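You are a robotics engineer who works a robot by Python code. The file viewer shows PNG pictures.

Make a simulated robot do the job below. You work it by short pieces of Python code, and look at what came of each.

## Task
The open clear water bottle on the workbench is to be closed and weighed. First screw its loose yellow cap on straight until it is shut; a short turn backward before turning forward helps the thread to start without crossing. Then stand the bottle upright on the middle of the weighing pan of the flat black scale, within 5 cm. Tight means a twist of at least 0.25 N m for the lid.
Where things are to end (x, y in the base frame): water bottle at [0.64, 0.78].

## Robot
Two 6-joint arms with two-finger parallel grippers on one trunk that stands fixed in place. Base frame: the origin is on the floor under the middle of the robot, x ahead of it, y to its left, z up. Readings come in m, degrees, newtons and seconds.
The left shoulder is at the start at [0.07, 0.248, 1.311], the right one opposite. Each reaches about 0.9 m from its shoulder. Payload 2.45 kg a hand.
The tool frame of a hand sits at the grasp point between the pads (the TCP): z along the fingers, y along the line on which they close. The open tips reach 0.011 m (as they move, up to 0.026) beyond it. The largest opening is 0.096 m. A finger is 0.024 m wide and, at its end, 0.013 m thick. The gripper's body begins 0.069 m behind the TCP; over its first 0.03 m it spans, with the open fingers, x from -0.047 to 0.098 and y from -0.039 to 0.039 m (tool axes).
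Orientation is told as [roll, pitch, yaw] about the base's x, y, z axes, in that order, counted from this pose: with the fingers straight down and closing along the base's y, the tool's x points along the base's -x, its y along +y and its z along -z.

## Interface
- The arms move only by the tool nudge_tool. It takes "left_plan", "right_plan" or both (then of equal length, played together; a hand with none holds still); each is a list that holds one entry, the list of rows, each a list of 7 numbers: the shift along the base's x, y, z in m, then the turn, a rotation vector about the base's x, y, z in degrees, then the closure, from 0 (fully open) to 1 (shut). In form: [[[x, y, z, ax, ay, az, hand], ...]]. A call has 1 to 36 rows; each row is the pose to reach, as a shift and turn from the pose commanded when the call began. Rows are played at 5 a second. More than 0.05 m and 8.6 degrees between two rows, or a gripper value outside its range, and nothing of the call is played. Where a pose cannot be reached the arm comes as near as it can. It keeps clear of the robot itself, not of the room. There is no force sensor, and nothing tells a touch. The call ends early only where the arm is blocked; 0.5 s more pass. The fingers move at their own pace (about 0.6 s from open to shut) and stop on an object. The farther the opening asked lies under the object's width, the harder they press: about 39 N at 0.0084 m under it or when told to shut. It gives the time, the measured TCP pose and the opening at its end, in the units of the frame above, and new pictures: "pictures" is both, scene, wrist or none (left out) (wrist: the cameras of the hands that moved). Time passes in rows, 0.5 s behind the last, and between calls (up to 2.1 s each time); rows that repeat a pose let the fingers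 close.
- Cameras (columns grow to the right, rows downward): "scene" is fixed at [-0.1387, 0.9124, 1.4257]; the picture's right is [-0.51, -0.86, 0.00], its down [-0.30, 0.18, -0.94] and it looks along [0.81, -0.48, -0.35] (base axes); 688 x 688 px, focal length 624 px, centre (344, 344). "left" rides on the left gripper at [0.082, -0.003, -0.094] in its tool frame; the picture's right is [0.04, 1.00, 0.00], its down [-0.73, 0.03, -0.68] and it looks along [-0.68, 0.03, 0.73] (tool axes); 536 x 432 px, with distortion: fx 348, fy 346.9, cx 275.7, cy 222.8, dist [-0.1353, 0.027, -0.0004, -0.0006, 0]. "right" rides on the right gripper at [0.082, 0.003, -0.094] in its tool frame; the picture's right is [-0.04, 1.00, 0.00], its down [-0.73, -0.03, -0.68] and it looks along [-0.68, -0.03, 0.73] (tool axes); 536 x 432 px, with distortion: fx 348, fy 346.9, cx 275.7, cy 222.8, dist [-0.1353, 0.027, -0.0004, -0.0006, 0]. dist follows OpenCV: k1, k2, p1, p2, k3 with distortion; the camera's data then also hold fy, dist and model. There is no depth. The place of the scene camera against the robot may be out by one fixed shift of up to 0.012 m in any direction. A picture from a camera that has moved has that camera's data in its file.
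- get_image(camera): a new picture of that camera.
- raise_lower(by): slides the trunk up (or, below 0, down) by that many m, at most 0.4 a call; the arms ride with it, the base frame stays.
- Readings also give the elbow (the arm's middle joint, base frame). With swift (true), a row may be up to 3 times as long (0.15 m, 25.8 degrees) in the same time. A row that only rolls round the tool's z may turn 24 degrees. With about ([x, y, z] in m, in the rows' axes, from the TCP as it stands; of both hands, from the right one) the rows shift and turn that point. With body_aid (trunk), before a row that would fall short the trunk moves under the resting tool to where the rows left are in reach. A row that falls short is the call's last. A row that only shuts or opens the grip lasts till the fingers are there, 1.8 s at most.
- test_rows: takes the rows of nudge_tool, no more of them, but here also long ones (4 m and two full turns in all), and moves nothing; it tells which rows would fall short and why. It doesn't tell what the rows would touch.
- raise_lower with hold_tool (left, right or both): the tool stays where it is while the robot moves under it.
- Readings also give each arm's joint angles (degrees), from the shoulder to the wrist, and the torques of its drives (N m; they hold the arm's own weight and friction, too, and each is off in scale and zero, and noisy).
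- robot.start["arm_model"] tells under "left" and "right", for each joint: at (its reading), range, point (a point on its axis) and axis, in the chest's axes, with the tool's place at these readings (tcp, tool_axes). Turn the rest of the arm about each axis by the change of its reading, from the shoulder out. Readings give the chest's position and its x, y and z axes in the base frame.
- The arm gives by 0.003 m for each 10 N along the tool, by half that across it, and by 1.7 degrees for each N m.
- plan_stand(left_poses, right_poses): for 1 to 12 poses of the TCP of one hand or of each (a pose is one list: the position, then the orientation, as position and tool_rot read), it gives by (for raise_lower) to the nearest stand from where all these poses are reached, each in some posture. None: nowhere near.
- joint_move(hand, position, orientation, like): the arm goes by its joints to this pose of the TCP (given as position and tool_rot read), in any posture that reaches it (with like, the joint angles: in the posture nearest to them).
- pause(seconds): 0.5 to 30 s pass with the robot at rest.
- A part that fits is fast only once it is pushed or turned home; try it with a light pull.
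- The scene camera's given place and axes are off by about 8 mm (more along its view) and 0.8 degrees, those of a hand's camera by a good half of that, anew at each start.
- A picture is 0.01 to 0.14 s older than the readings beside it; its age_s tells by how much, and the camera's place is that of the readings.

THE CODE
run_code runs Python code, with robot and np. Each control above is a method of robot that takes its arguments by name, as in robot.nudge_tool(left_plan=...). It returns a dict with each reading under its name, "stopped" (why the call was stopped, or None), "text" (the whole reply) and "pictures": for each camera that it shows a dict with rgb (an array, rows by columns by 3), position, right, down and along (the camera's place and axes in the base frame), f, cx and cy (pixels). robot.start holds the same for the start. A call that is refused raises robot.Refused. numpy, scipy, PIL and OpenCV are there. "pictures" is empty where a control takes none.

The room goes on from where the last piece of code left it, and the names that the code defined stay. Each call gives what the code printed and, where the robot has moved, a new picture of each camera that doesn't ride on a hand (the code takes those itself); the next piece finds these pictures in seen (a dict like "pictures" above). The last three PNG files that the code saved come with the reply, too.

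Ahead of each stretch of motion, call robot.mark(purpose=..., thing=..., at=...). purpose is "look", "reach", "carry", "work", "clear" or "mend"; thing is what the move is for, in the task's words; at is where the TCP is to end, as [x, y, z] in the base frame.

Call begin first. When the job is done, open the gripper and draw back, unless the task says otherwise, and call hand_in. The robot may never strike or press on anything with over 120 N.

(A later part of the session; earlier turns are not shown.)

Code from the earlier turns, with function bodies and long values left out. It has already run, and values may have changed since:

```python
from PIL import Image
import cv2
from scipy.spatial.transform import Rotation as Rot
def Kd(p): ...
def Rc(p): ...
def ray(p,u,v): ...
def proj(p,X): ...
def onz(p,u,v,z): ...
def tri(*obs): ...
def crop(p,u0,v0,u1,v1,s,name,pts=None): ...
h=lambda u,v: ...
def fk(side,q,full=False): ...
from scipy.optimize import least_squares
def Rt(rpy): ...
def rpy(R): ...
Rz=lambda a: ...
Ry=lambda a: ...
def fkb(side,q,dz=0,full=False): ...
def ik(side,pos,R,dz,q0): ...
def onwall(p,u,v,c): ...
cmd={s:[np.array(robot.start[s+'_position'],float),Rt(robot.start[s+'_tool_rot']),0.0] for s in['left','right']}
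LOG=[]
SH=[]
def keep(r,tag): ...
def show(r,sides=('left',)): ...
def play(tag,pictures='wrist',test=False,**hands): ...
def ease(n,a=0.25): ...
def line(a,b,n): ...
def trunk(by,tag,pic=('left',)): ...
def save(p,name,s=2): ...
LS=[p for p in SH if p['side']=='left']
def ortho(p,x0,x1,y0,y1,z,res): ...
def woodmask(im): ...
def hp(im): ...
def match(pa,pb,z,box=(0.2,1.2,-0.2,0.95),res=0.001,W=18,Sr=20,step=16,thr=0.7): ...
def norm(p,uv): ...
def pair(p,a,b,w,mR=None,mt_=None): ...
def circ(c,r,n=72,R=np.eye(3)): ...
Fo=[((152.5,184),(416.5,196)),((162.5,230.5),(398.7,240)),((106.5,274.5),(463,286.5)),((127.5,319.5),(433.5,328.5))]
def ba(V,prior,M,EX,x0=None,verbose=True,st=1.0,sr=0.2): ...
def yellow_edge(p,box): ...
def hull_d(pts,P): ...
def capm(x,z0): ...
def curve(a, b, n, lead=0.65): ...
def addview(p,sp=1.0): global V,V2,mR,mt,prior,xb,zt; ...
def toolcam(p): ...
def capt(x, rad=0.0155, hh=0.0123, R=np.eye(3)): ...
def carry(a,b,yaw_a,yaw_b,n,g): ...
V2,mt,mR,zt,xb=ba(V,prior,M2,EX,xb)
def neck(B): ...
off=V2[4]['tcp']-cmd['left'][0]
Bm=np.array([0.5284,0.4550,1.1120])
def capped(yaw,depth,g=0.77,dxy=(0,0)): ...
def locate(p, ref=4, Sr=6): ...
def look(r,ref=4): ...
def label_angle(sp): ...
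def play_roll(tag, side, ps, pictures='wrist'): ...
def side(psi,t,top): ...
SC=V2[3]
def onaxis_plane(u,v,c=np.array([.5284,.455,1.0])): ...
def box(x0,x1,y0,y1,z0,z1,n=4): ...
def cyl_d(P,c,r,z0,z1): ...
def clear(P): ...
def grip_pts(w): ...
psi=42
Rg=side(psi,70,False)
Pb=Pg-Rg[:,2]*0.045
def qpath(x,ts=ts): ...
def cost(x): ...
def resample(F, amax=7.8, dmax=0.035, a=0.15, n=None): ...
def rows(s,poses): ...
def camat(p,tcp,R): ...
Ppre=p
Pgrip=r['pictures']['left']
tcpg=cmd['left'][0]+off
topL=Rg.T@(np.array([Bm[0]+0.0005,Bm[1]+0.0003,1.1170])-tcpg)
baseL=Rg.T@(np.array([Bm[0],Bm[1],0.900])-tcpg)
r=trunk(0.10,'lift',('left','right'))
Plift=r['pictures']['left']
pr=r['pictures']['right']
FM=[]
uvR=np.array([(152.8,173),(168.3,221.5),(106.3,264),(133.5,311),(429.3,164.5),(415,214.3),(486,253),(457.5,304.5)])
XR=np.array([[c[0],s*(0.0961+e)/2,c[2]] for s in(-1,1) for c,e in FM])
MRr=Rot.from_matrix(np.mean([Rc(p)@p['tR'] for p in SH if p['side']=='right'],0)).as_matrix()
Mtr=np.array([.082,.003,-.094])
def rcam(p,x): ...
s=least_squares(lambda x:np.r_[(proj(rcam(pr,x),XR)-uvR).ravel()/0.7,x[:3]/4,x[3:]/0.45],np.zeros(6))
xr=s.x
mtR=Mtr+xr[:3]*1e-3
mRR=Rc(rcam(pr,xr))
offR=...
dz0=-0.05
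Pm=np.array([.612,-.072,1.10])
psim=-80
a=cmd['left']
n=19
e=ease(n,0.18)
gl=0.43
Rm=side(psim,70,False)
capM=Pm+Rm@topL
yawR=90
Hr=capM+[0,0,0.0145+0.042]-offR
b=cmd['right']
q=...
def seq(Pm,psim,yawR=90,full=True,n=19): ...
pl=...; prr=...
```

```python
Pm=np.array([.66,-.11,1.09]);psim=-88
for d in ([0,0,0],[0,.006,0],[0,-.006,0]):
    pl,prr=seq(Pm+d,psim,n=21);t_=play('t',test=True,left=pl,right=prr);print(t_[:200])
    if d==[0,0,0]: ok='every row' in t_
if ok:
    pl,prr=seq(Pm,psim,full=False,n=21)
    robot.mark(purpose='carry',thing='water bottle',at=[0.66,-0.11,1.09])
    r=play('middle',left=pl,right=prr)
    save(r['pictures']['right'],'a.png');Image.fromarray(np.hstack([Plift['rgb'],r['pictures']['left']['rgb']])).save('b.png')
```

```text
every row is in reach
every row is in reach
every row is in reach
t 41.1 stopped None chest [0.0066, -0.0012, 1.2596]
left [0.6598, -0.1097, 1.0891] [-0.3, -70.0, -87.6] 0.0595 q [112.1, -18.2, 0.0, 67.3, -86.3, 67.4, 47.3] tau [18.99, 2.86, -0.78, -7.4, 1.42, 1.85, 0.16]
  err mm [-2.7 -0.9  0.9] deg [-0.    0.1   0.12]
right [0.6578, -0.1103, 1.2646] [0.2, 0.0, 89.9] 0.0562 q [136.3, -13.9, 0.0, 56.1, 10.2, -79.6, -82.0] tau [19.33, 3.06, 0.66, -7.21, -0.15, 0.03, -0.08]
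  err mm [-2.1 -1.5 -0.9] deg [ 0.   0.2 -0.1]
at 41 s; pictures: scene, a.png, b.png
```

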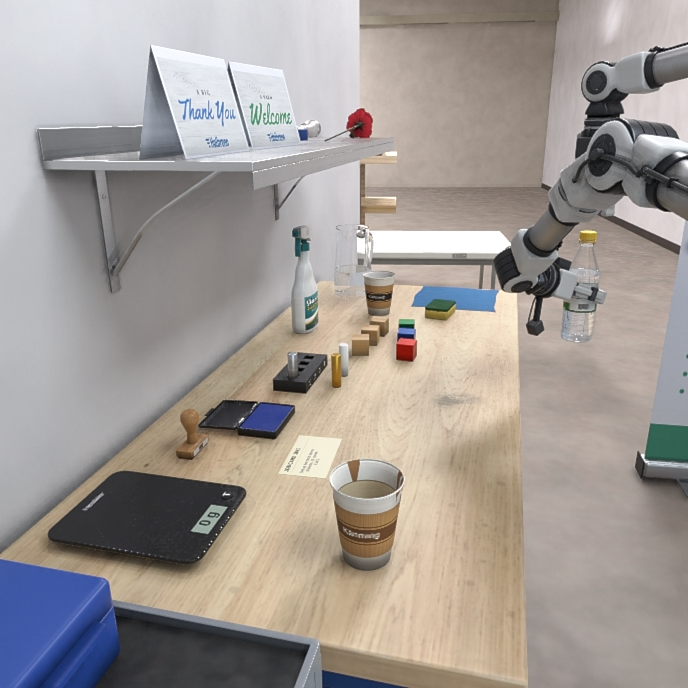

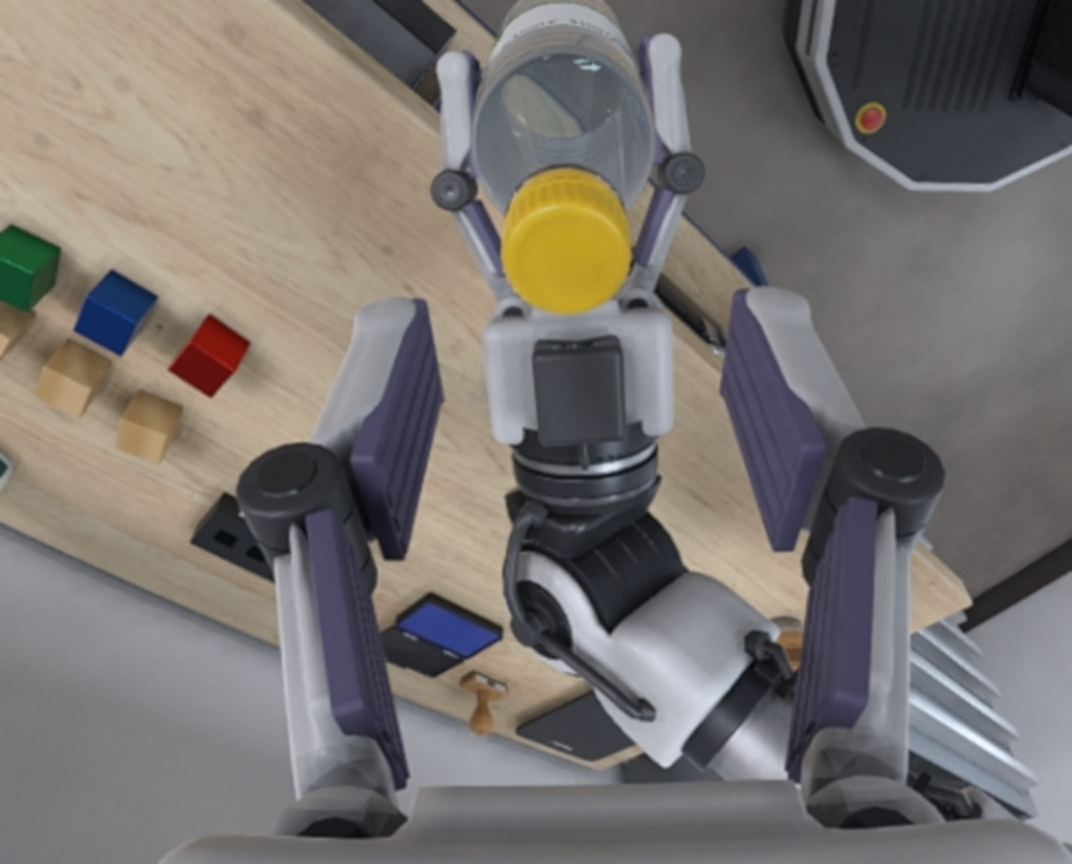

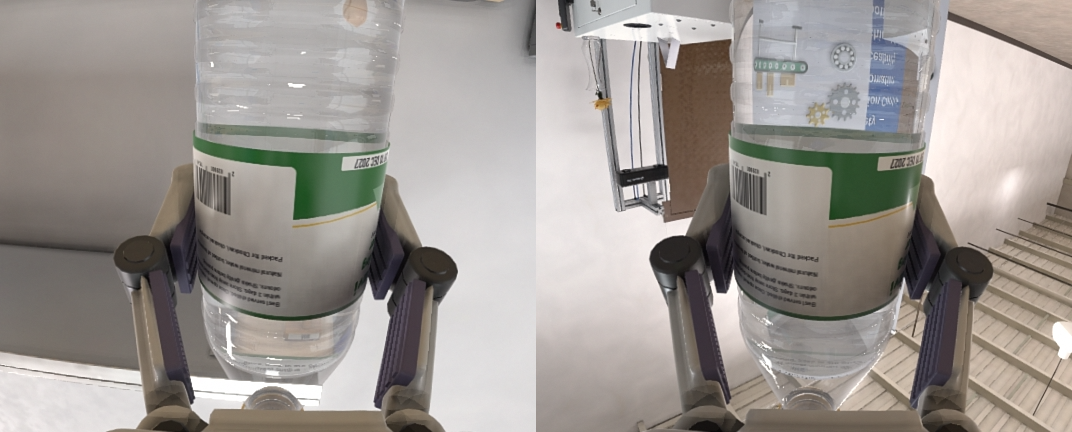

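```python
pR=r['pictures']['right']
def rtool(p):
    q=dict(p);q['position']=mtR;q['right'],q['down'],q['along']=mRR;return q
def capring(c,gap=0.002): return np.r_[capt(c),circ(np.array(c)+[0,0,gap],.0158),circ(np.array(c)+[0,0,gap+.003],.0158)]
Ec=yellow_edge(pR,(240,70,330,170))[::6]
El=Ec[Ec[:,1]>112]
s=least_squares(lambda x:hull_d(proj(rtool(pR),capring(x*1e-3)),El),[1,1,68.],diff_step=1e-2,loss='soft_l1',f_scale=0.3);print('lower part',s.x,np.abs(s.fun).mean())
s2=least_squares(lambda x:hull_d(proj(rtool(pR),capring(x*1e-3)),Ec),[1,1,68.],diff_step=1e-2,loss='soft_l1',f_scale=0.3);print('all',s2.x,np.abs(s2.fun).mean())
tR=cmd['right'][0]+offR+[-.001,-.001,0]
print('from arms',cmd['right'][1].T@(cmd['left'][0]+off+cmd['left'][1]@topL-[0,0,.0123]-tR)*1e3)
crop(pR,225,60,345,170,9,'a.png',proj(rtool(pR),capring(s.x*1e-3)[::2]))
sp=robot.get_image(camera='scene')['pictures']['scene'];crop(sp,545,215,625,350,8,'b.png',proj(SC,np.vstack([circ(cmd['left'][0]+off+cmd['left'][1]@topL,.0155,16),circ(cmd['left'][0]+off+cmd['left'][1]@baseL,.03,24)])))
```

```text
lower part [-2.5674 -2.2426 75.0982] 0.20371635726773368
all [-2.9974 -2.2664 75.7675] 0.34330717271527145
from arms [-1.  -1.  68.8]
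at 41 s; pictures: a.png, b.png
```

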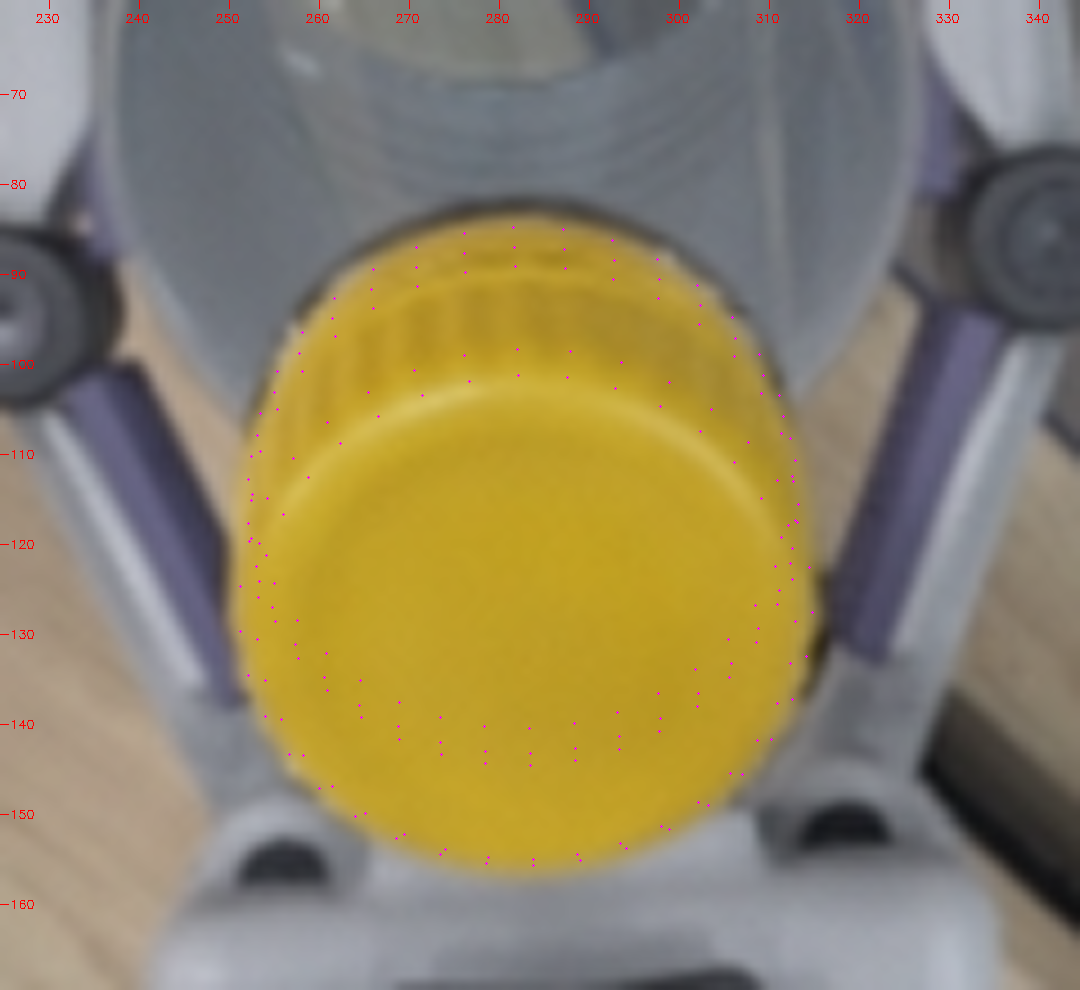

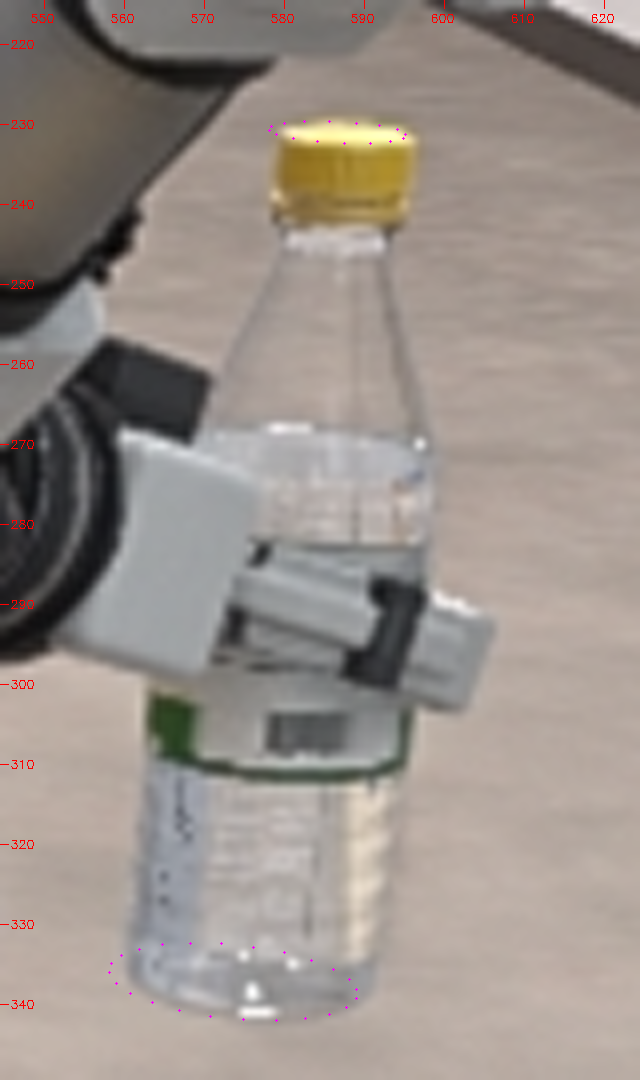

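```python
robot.mark(purpose='reach',thing='yellow cap',at=[0.661,-0.109,1.221])
b=cmd['right'];tgt=b[0]+b[1]@np.array([-0.0012,-0.002,0.0440])
r=play('R at cap',right=curve(b,(tgt,b[1],0.5),5))
pR=r['pictures']['right']
Ec=yellow_edge(pR,(230,100,350,240))[::6];El=Ec[Ec[:,1]>Ec[:,1].min()+32]
s=least_squares(lambda x:hull_d(proj(rtool(pR),capring(x*1e-3)),El),[1,1,30.],diff_step=1e-2,loss='soft_l1',f_scale=0.3);print('lower part',s.x,np.abs(s.fun).mean())
crop(pR,200,105,390,260,6,'a.png',proj(rtool(pR),capring(s.x*1e-3)[::2]))
sp=robot.get_image(camera='scene')['pictures']['scene'];crop(sp,555,205,625,275,12,'b.png')
```

```text
t 42.6 stopped None chest [0.0071, -0.0012, 1.2596]
right [0.6596, -0.1097, 1.2226] [0.5, -0.2, 89.9] 0.0479 q [134.6, -14.5, 0.0, 60.9, 10.7, -73.2, -82.5] tau [20.58, 3.36, 0.73, -6.74, -0.14, 0.14, -0.07]
  err mm [-2.3 -2.1  1.1] deg [ 0.2  0.5 -0.1]
lower part [-3.0903 -1.0773 30.2958] 0.5566844865416819
at 43 s; pictures: scene, a.png, b.png
```

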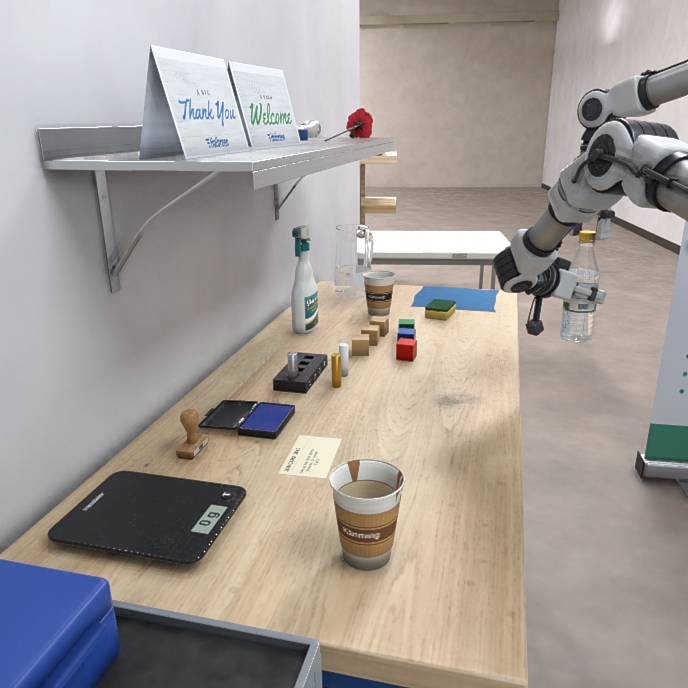

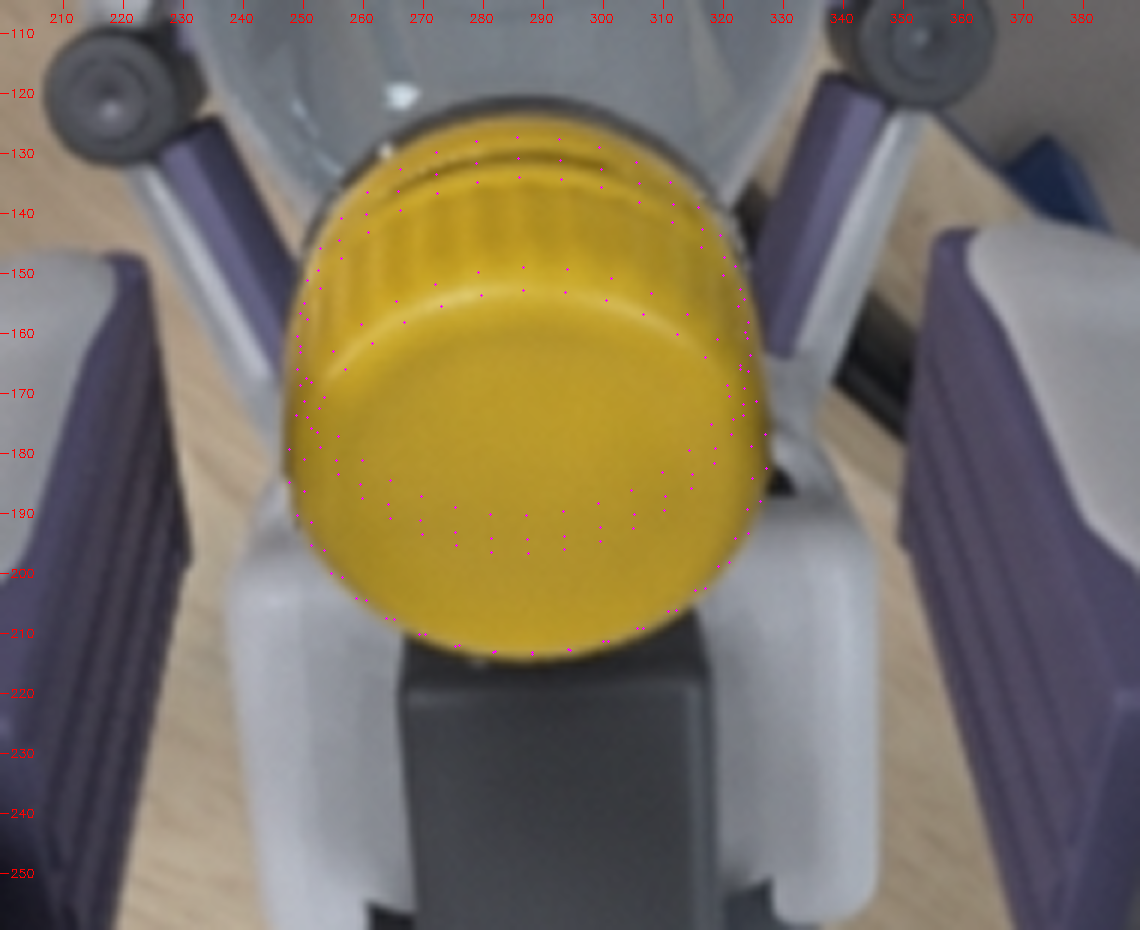

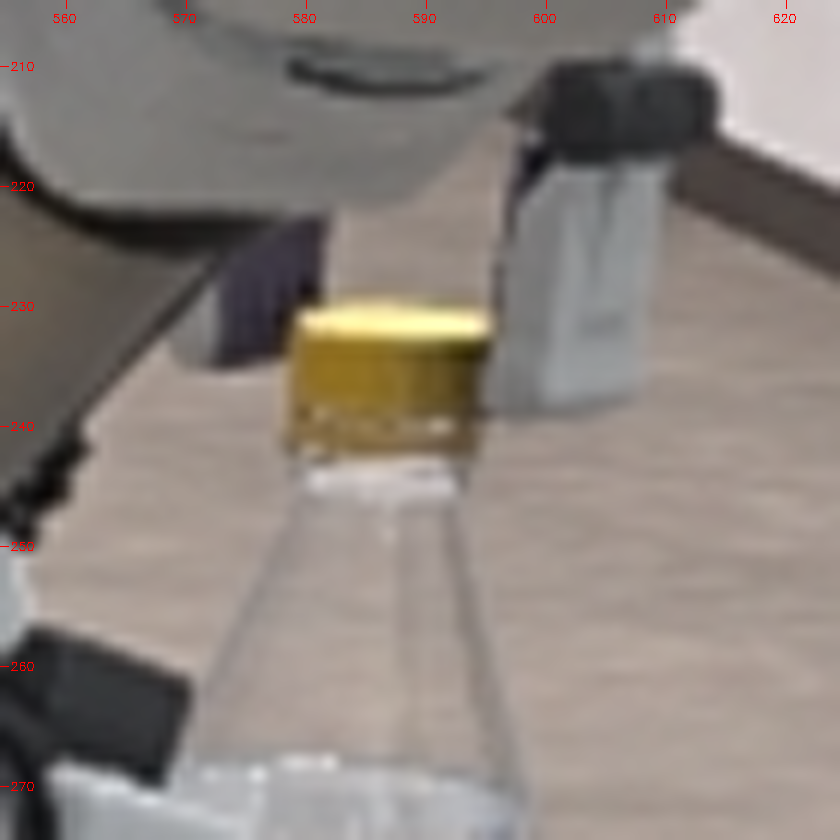

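```python
b=cmd['right'];Pr=b[0]+b[1]@np.array([-0.0006,-0.0009,-0.0003]);gr=0.726
r=play('R grip',right=[(Pr,b[1],0.6),(Pr,b[1],gr)])
print('L',r['left_position'],r['left_tool_rot'],r['left_width'],r['left_joint torques'])
R_0=r['pictures']['right'];L_0=robot.get_image(camera='left')['pictures']['left']
robot.mark(purpose='work',thing='yellow cap',at=[0.661,-0.109,1.221])
def twist(y0,y1,n,g,dzz=0.0):
    P0=cmd['right'][0]
    r=play_roll('twist','right',[(P0-[0,0,dzz*t],Rt([0,0,y0+(y1-y0)*t]),g) for t in ease(n,0.25)])
    print('L',r['left_position'],r['left_tool_rot'],r['left_width'],r['left_joint angles'],r['left_joint torques']);return r
def look2(r):
    pR=r['pictures']['right'];pL=robot.get_image(camera='left')['pictures']['left']
    z=lambda p:cv2.resize(np.ascontiguousarray(p['rgb'][110:225,225:350]),None,fx=5,fy=5,interpolation=cv2.INTER_CUBIC)
    Image.fromarray(np.hstack([z(R_0),z(pR)])).save('a.png')
    Image.fromarray(np.hstack([L_0['rgb'],pL['rgb']])).save('b.png')
    t=L_0['rgb'][160:290,270:330].astype('f4').mean(2);c=cv2.matchTemplate(pL['rgb'][140:310,230:370].astype('f4').mean(2),t,cv2.TM_CCOEFF_NORMED)
    k,l=np.unravel_index(c.argmax(),c.shape);print('label shift px (u,v)',l-40,k-20,c.max().round(2))
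    sp=robot.get_image(camera='scene')['pictures']['scene'];crop(sp,555,205,625,275,10,'c.png');return pR,pL
r=twist(90,70,4,gr,0.0002);pR,pL=look2(r)
```

```text
t 43.5 stopped None chest [0.0069, -0.0013, 1.2596]
right [0.6607, -0.1079, 1.2226] [0.2, 0.3, 89.8] 0.031 q [134.6, -14.8, 0.0, 60.7, 10.5, -73.1, -82.2] tau [19.38, 2.57, 0.68, -6.89, 0.03, 0.03, -0.06]
  err mm [-2.1 -0.9  0.8] deg [-0.3  0.2 -0.2]
L [0.6594, -0.1094, 1.0887] [-0.2, -70.0, -87.5] 0.0595 [19.9, 3.04, -0.58, -8.19, 1.66, 1.96, 0.09]
t 44.8 stopped None chest [0.0071, -0.0011, 1.2596]
right [0.6607, -0.1077, 1.2225] [0.1, -0.1, 70.7] 0.0309 q [134.7, -14.7, 0.0, 60.9, 10.7, -72.9, -63.3] tau [20.28, 3.53, 0.68, -6.5, 0.11, -0.06, 0.25]
  err mm [-2.1 -0.7  0.9] deg [0.13 0.06 0.7 ]
L [0.659, -0.1099, 1.0887] [-0.3, -69.9, -88.1] 0.0595 [111.7, -18.0, 0.0, 66.6, -87.0, 67.8, 47.7] [20.4, 3.4, -0.7, -7.54, 2.11, 1.18, 0.24]
label shift px (u,v) 1 -1 0.99
at 45 s; pictures: scene, a.png, b.png, c.png
```

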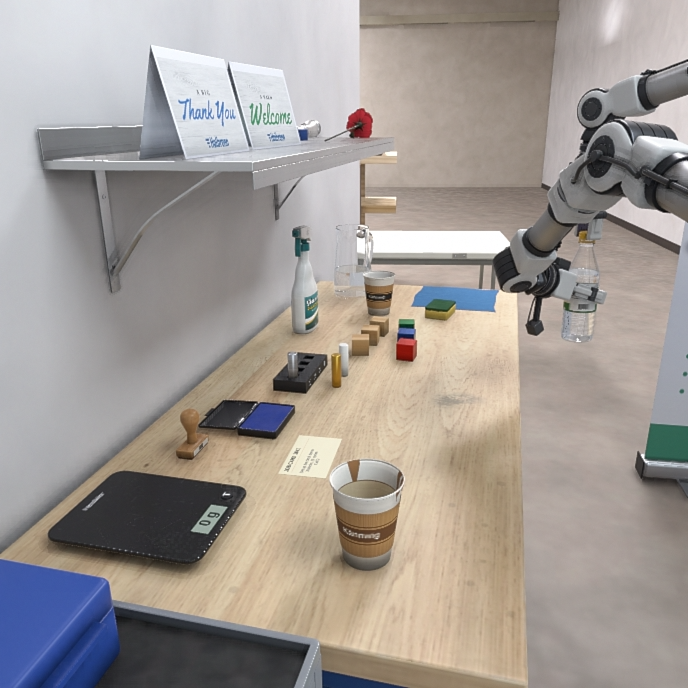

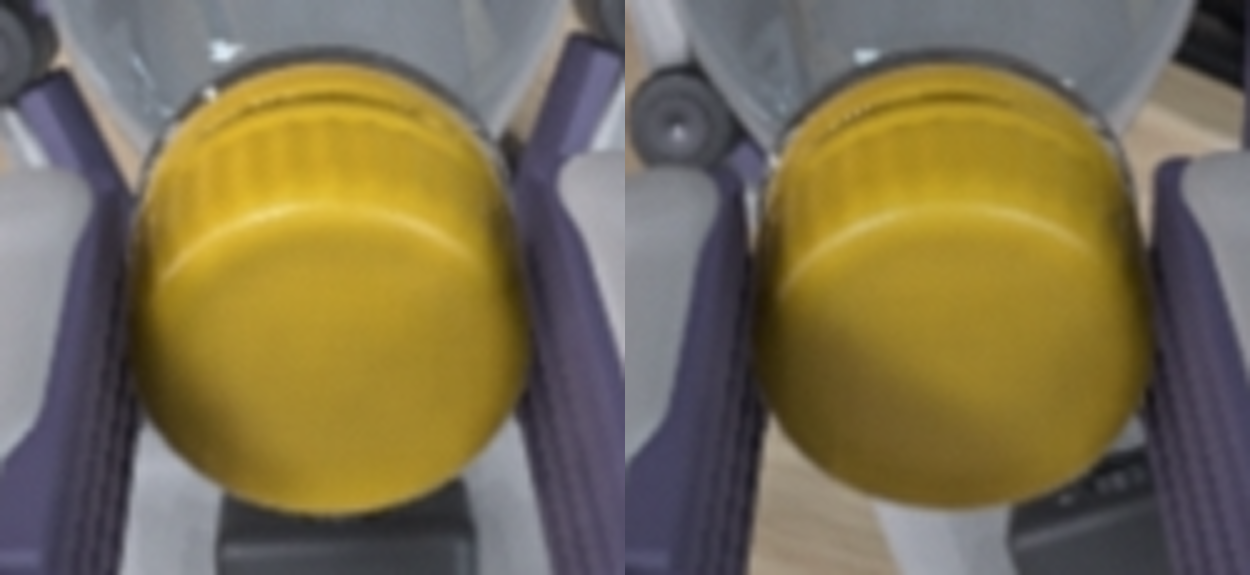

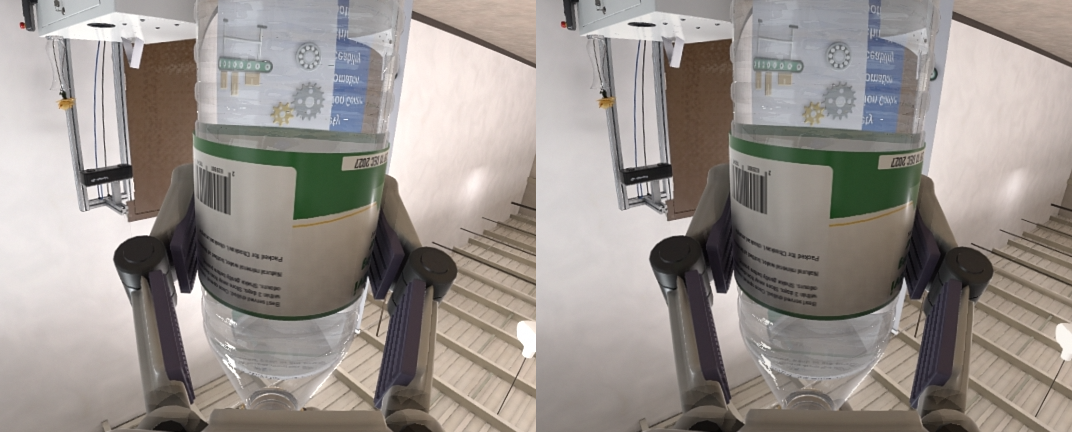

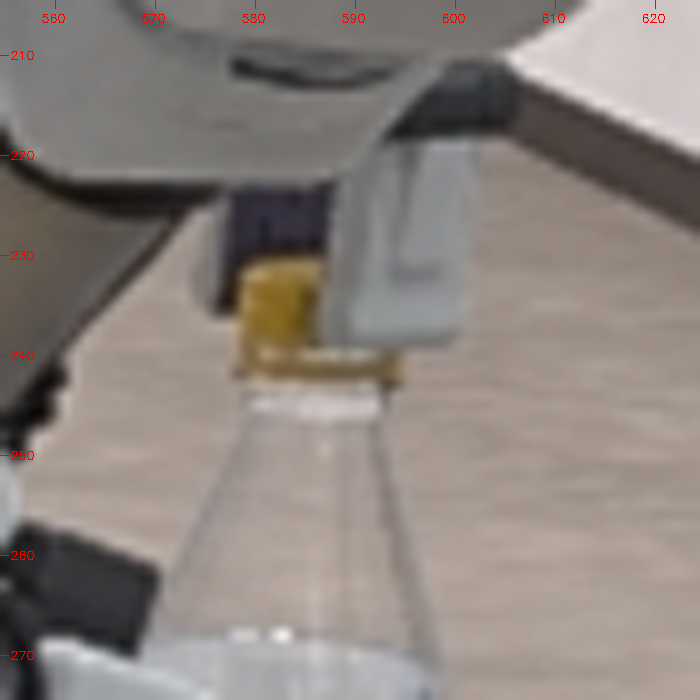

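```python
def avg(cam,n=6):
    ps_=[robot.get_image(camera=cam)['pictures'][cam] for _ in range(n)];p=dict(ps_[0]);p['rgb']=np.mean([x['rgb'].astype('f4') for x in ps_],0).round().astype('u1');return p
def unwrap(cam,c,axisR,r0,angs,zs):
    # picture sampled on a cylinder round the cap's axis; c: centre of the cap's open end; zs along the axis (down positive)
    A,Z=np.meshgrid(np.radians(angs),zs);P=np.c_[r0*np.cos(A.ravel()),r0*np.sin(A.ravel()),Z.ravel()]@axisR.T+c
    uv=proj(cam,P).astype('f4');return cv2.remap(cam['rgb'],uv[:,0].reshape(A.shape),uv[:,1].reshape(A.shape),cv2.INTER_CUBIC)
def stretch(im):
    f=im.astype('f4');lo,hi=np.percentile(f,1,axis=(0,1)),np.percentile(f,99.5,axis=(0,1));return np.clip((f-lo)/(hi-lo)*255,0,255).astype('u1')
angs=np.arange(-70,70,0.15);zs=np.arange(-0.014,0.012,0.0001)
def fitcap(p,cam,x0=[0,0,27.]):
    Ec=yellow_edge(p,(225,100,350,240))[::4];El=Ec[Ec[:,1]>Ec[:,1].max()-32]
    s=least_squares(lambda x:hull_d(proj(cam,capt(np.array([x[0],x[1],x0[2]])*1e-3)),El),x0[:2]+np.array([.5,.5]),diff_step=1e-2,loss='soft_l1',f_scale=0.3)
    return np.array([*s.x,x0[2]])*1e-3
pRa=avg('right')
ims=[]
for p_,tc in [([p for p in SH if p['tag']=='back turn'][0],toolcam),([p for p in SH if p['tag']=='forward 1'][0],toolcam),([p for p in SH if p['tag']=='forward 2'][0],toolcam),(R_0,rtool),(pRa,rtool)]:
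    c=fitcap(p_,tc(p_),[0,0,27.5 if tc is toolcam else 26.5]);print(c*1e3)
    im=stretch(unwrap(tc(p_),c,np.eye(3),0.0155,angs,zs))
    for z in range(-14,12,2): cv2.putText(im,str(z),(2,int((z+14)*10)+4),0,.35,(255,0,0),1);cv2.line(im,(460,int((z+14)*10)),(472,int((z+14)*10)),(255,0,0),1)
    ims.append(im)
Image.fromarray(np.vstack(ims)).save('a.png')
W=camat(Ppre,np.array([0.4984,0.428,1.018]),Rg)
Wp=[x for x in LOG if x[0]=='to body'][0][1]
W=camat(Ppre,Pb,Rg)
Ax=Rz(42+180)@np.diag([1,-1,-1.])
im=stretch(unwrap(W,np.array([Bm[0],Bm[1]-.0003,1.1065]),Ax,0.0155,angs,zs))
for z in range(-14,12,2): cv2.putText(im,str(z),(2,int((z+14)*10)+4),0,.35,(255,0,0),1);cv2.line(im,(460,int((z+14)*10)),(472,int((z+14)*10)),(255,0,0),1)
Image.fromarray(im).save('b.png')
crop(avg('scene'),565,220,610,255,24,'c.png')
```

```text
[ 1.0331  0.5594 27.5   ]
[ 0.7941  0.0864 27.5   ]
[ 1.039   0.5316 27.5   ]
[ 1.4996  0.5647 26.5   ]
[ 2.0126  0.2828 26.5   ]
at 45 s; pictures: a.png, b.png, c.png
```

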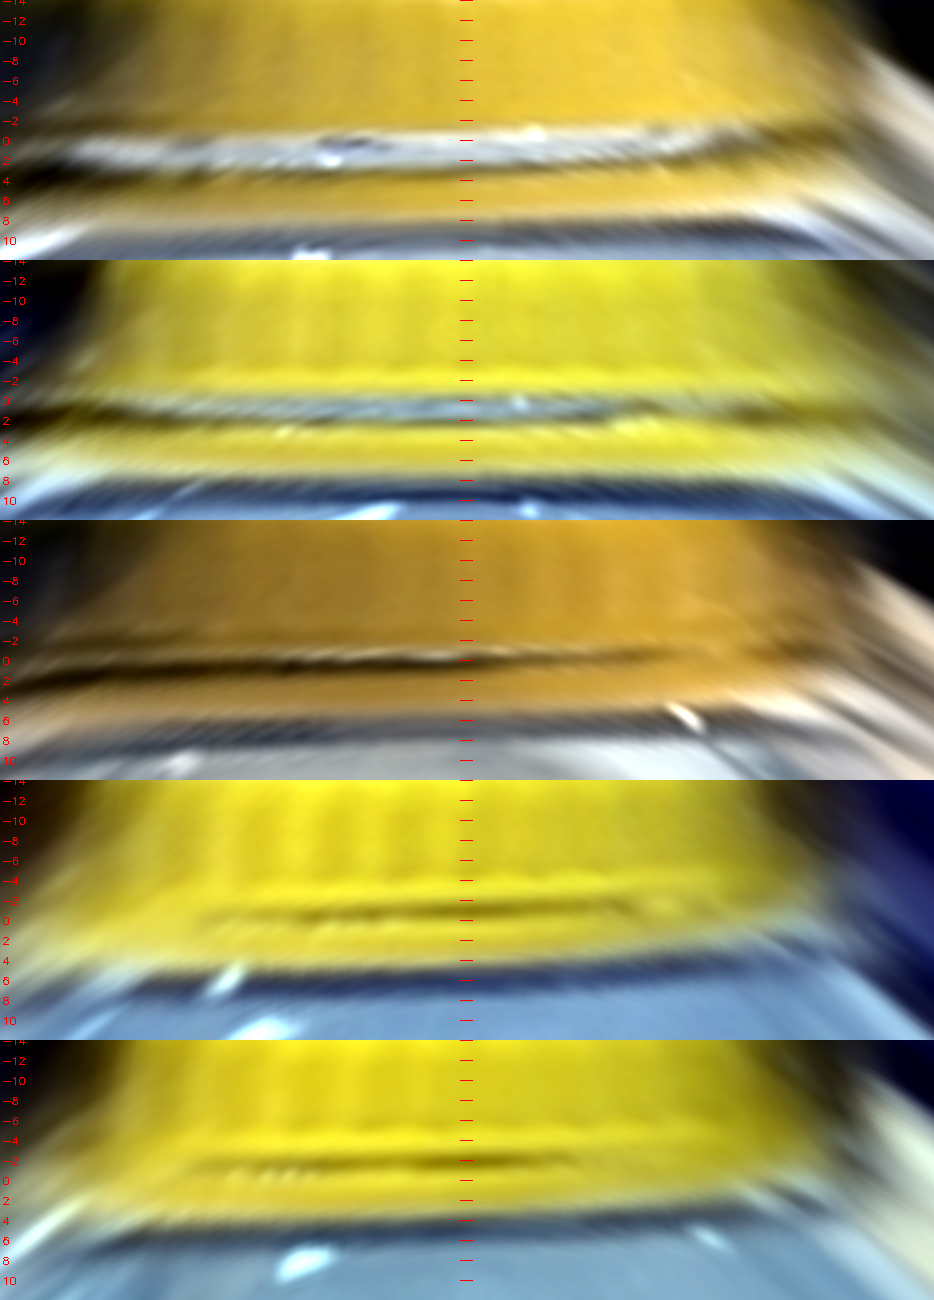

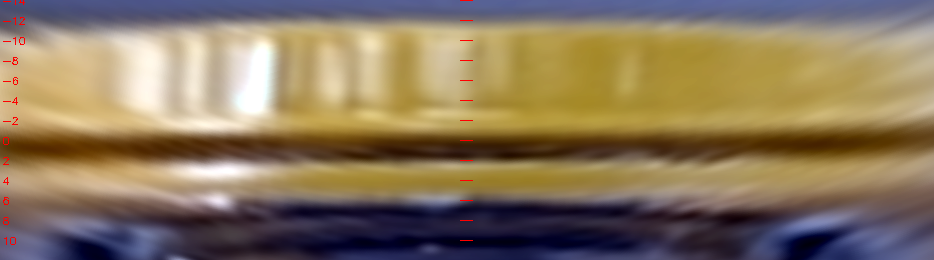

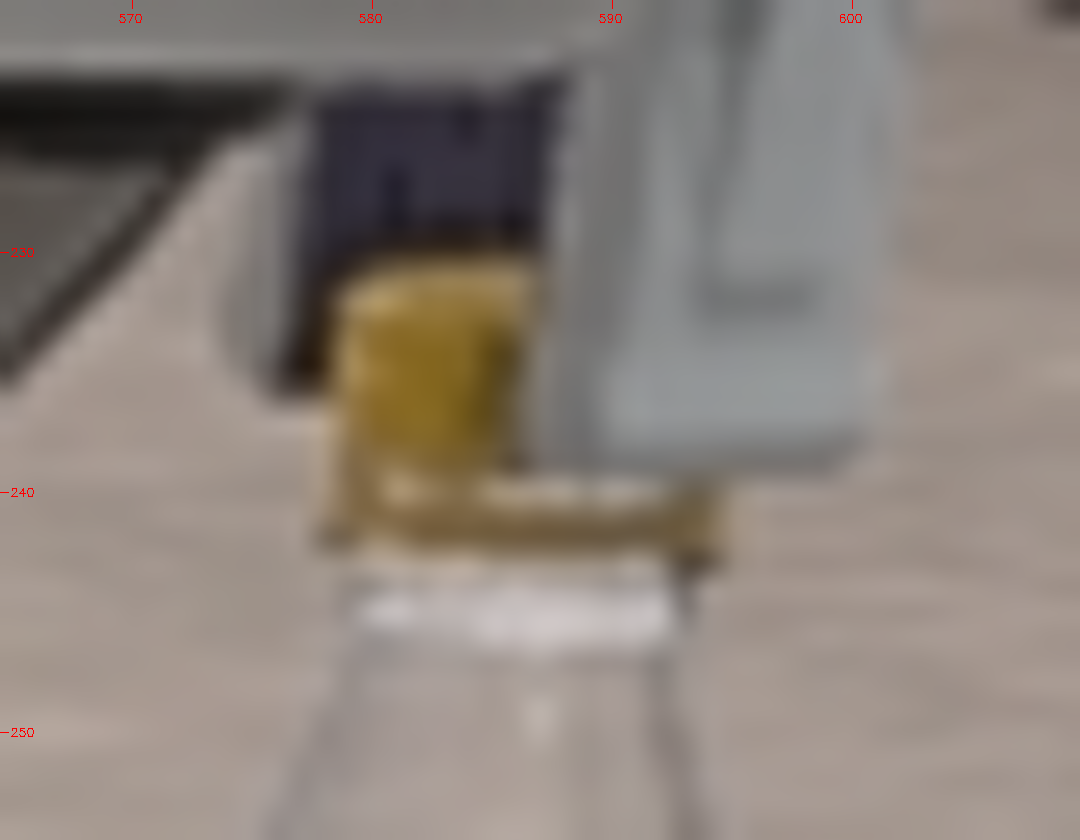

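```python
robot.mark(purpose='mend',thing='yellow cap',at=[0.661,-0.109,1.221])
b=cmd['right'];P0=b[0].copy()
ps=[(P0,b[1],0.5)]+[(P0,Rt([0,0,70-230*t]),0.5) for t in ease(13,0.2)]
print(play('t',test=True,right=ps))
r=play_roll('rewind','right',ps)
print('L',r['left_position'],r['left_tool_rot'],r['left_width'],r['left_joint torques'])
pA=[p for p in SH if p['tag']=='R at cap'][0];pB=avg('right')
save(pB,'a.png')
crop(pB,200,105,390,260,6,'b.png')
sp=avg('scene');crop(sp,555,205,625,275,12,'c.png')
```

```text
every row is in reach
t 48.4 stopped None chest [0.0058, 0.0003, 1.2597]
right [0.6626, -0.1083, 1.2214] [-0.1, -0.3, -160.2] 0.0486 q [134.5, -14.7, 0.0, 60.7, 10.6, -73.1, 167.6] tau [20.03, 3.32, 0.51, -6.94, -0.07, 0.14, -0.1]
  err mm [-0.2 -1.3 -0.2] deg [-0.01  0.32 -0.2 ]
L [0.6592, -0.1097, 1.0887] [-0.6, -69.8, -87.3] 0.0595 [19.8, 3.52, -0.53, -7.71, 1.53, 1.89, 0.14]
at 48 s; pictures: scene, a.png, b.png, c.png
```

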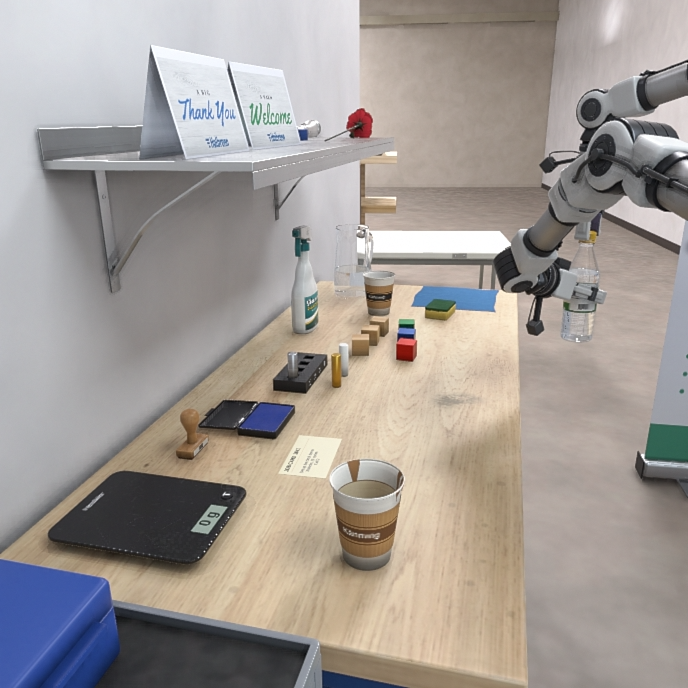

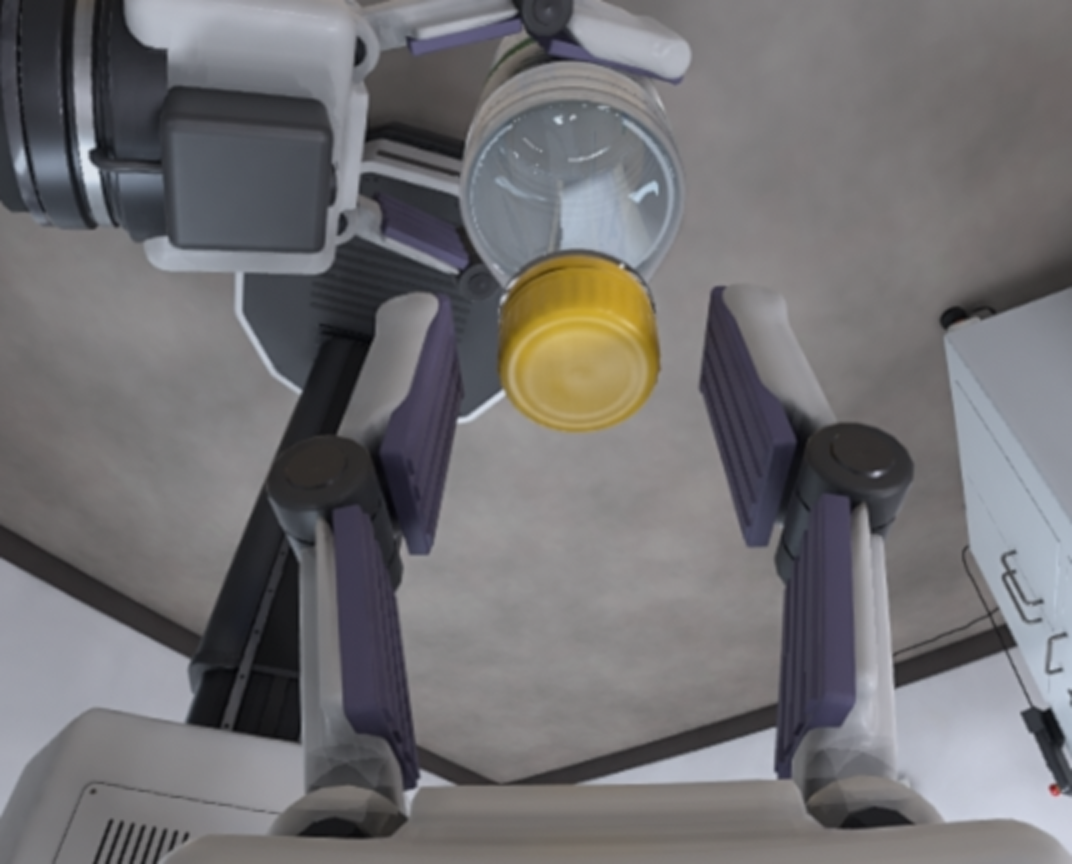

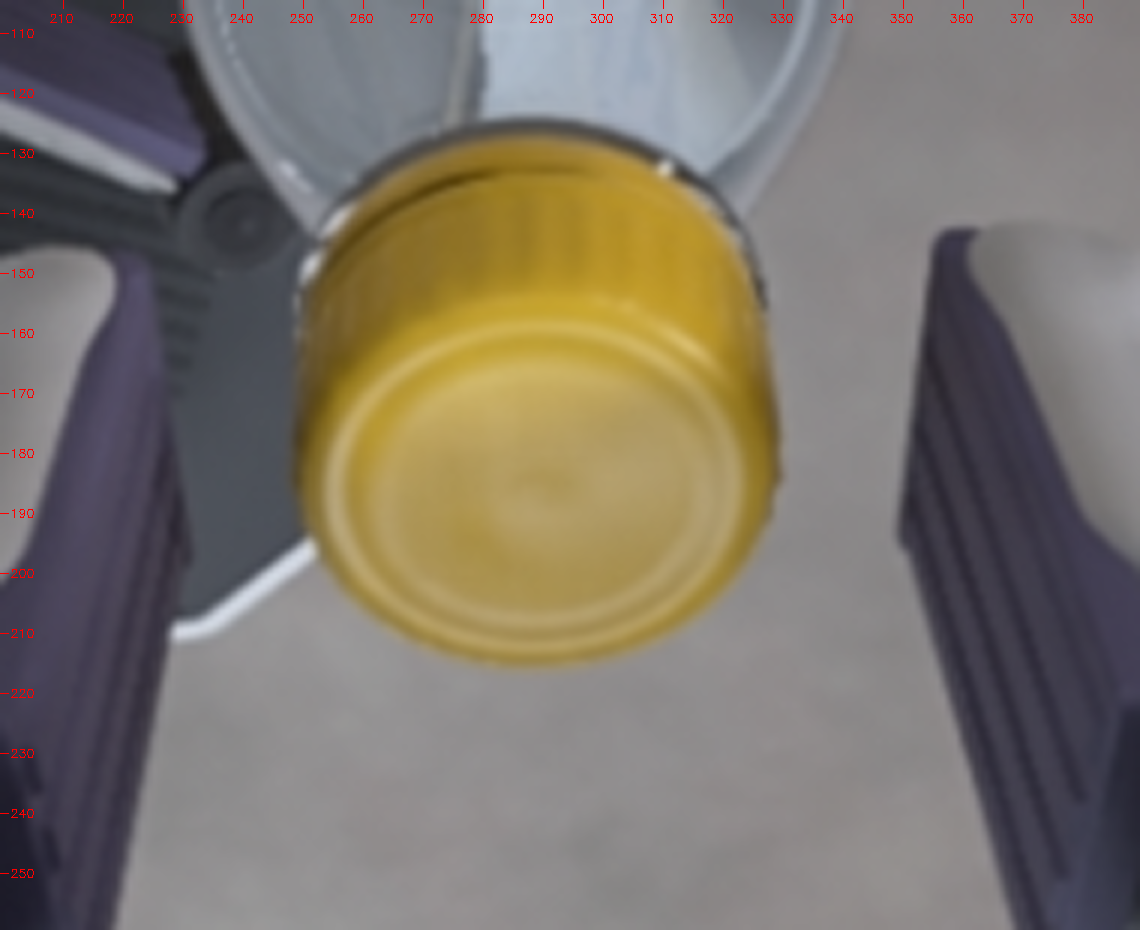

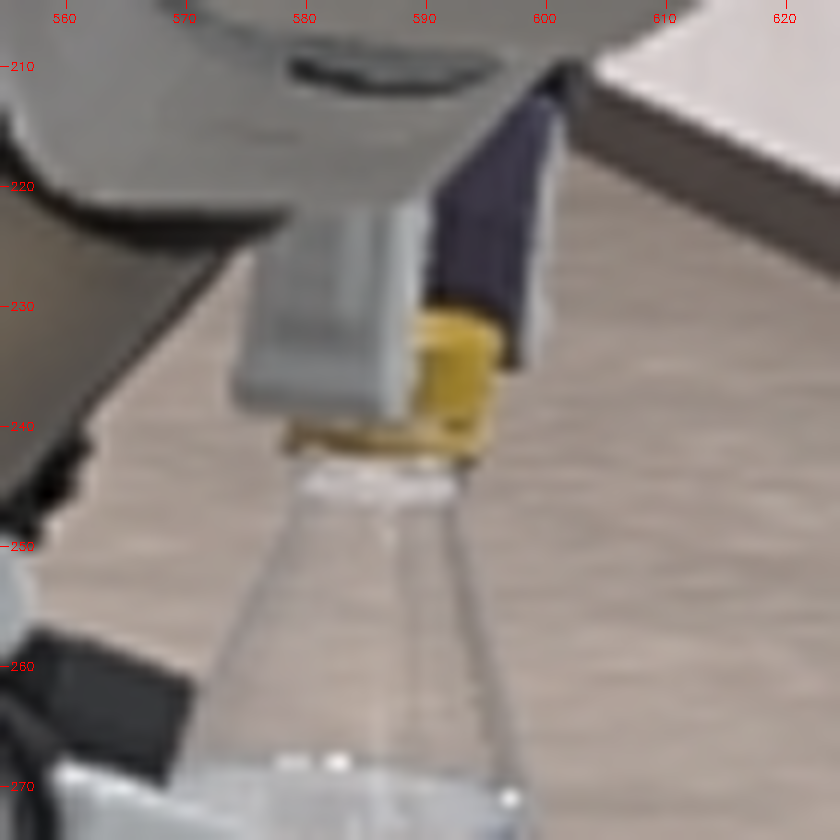

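```python
from scipy.ndimage import map_coordinates
def ridge_pts(p,cu,cv_,a,b,ch=2,rng=3.5,n=48):
    im=cv2.GaussianBlur(p['rgb'][...,ch].astype('f4'),(0,0),0.6);out=[]
    for t in np.linspace(0,2*np.pi,n,endpoint=False):
        d=np.array([a*np.cos(t),b*np.sin(t)]);u=d/np.linalg.norm(d);s=np.arange(-rng,rng,0.1)
        P=np.array([cu,cv_])+d+s[:,None]*u;v=map_coordinates(im,[P[:,1],P[:,0]],order=3);k=v.argmax()
        if 2<k<len(s)-3: out.append(P[k])
    return np.array(out)
def fit_circle(cam,P,x0,r0=None,z0=None):
    def mk(x):
        R=Rot.from_rotvec(np.radians([x[2],x[3],0])).as_matrix();return circ(np.array([x[0],x[1],z0])*1e-3,x[4]*1e-3,240,R)
    s=least_squares(lambda x:hull_d(proj(cam,mk(x)),P),x0,diff_step=None,x_scale=1,loss='soft_l1',f_scale=.3,jac=lambda x:np.array([(hull_d(proj(cam,mk(x+d)),P)-hull_d(proj(cam,mk(x-d)),P))/0.2 for d in np.eye(5)*0.1]).T)
    return s.x,np.abs(s.fun).mean(),mk(s.x)
P=ridge_pts(pB,289.3,185.5,34.7,27,rng=2.5);x,e,c=fit_circle(rtool(pB),P,np.array([0,0,0,0,13.]),z0=14.5);print('R view: x,y,tiltx,tilty,r',x.round(2),e,len(P))
pf=[p for p in SH if p['tag']=='forward 2'][0]
P2=ridge_pts(pf,284.5,200.5,32.3,24.7,rng=2.5);x2,e2,c2=fit_circle(toolcam(pf),P2,np.array([0,0,0,0,13.]),z0=15.3);print('L view:',x2.round(2),e2,len(P2))
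crop(pB,215,20,365,225,5,'a.png',np.r_[proj(rtool(pB),c[::6]),proj(rtool(pB),circ([0,0,.0323],.0158,36)),proj(rtool(pB),circ([0,0,.0145+.088],.0322,36))])
crop(pA,215,20,365,225,5,'b.png',np.r_[proj(rtool(pB),circ([0,0,.0145],.0145,36)),proj(rtool(pB),circ([0,0,.0323],.0158,36)),proj(rtool(pB),circ([0,0,.0145+.088],.0322,36))])
```

```text
R view: x,y,tiltx,tilty,r [-1.43 -0.74  0.06  0.09 12.48] 0.1262801247396875 41
L view: [ 0.04  0.41 -0.15 -0.76 12.37] 0.09575548747069902 42
at 48 s; pictures: a.png, b.png
```

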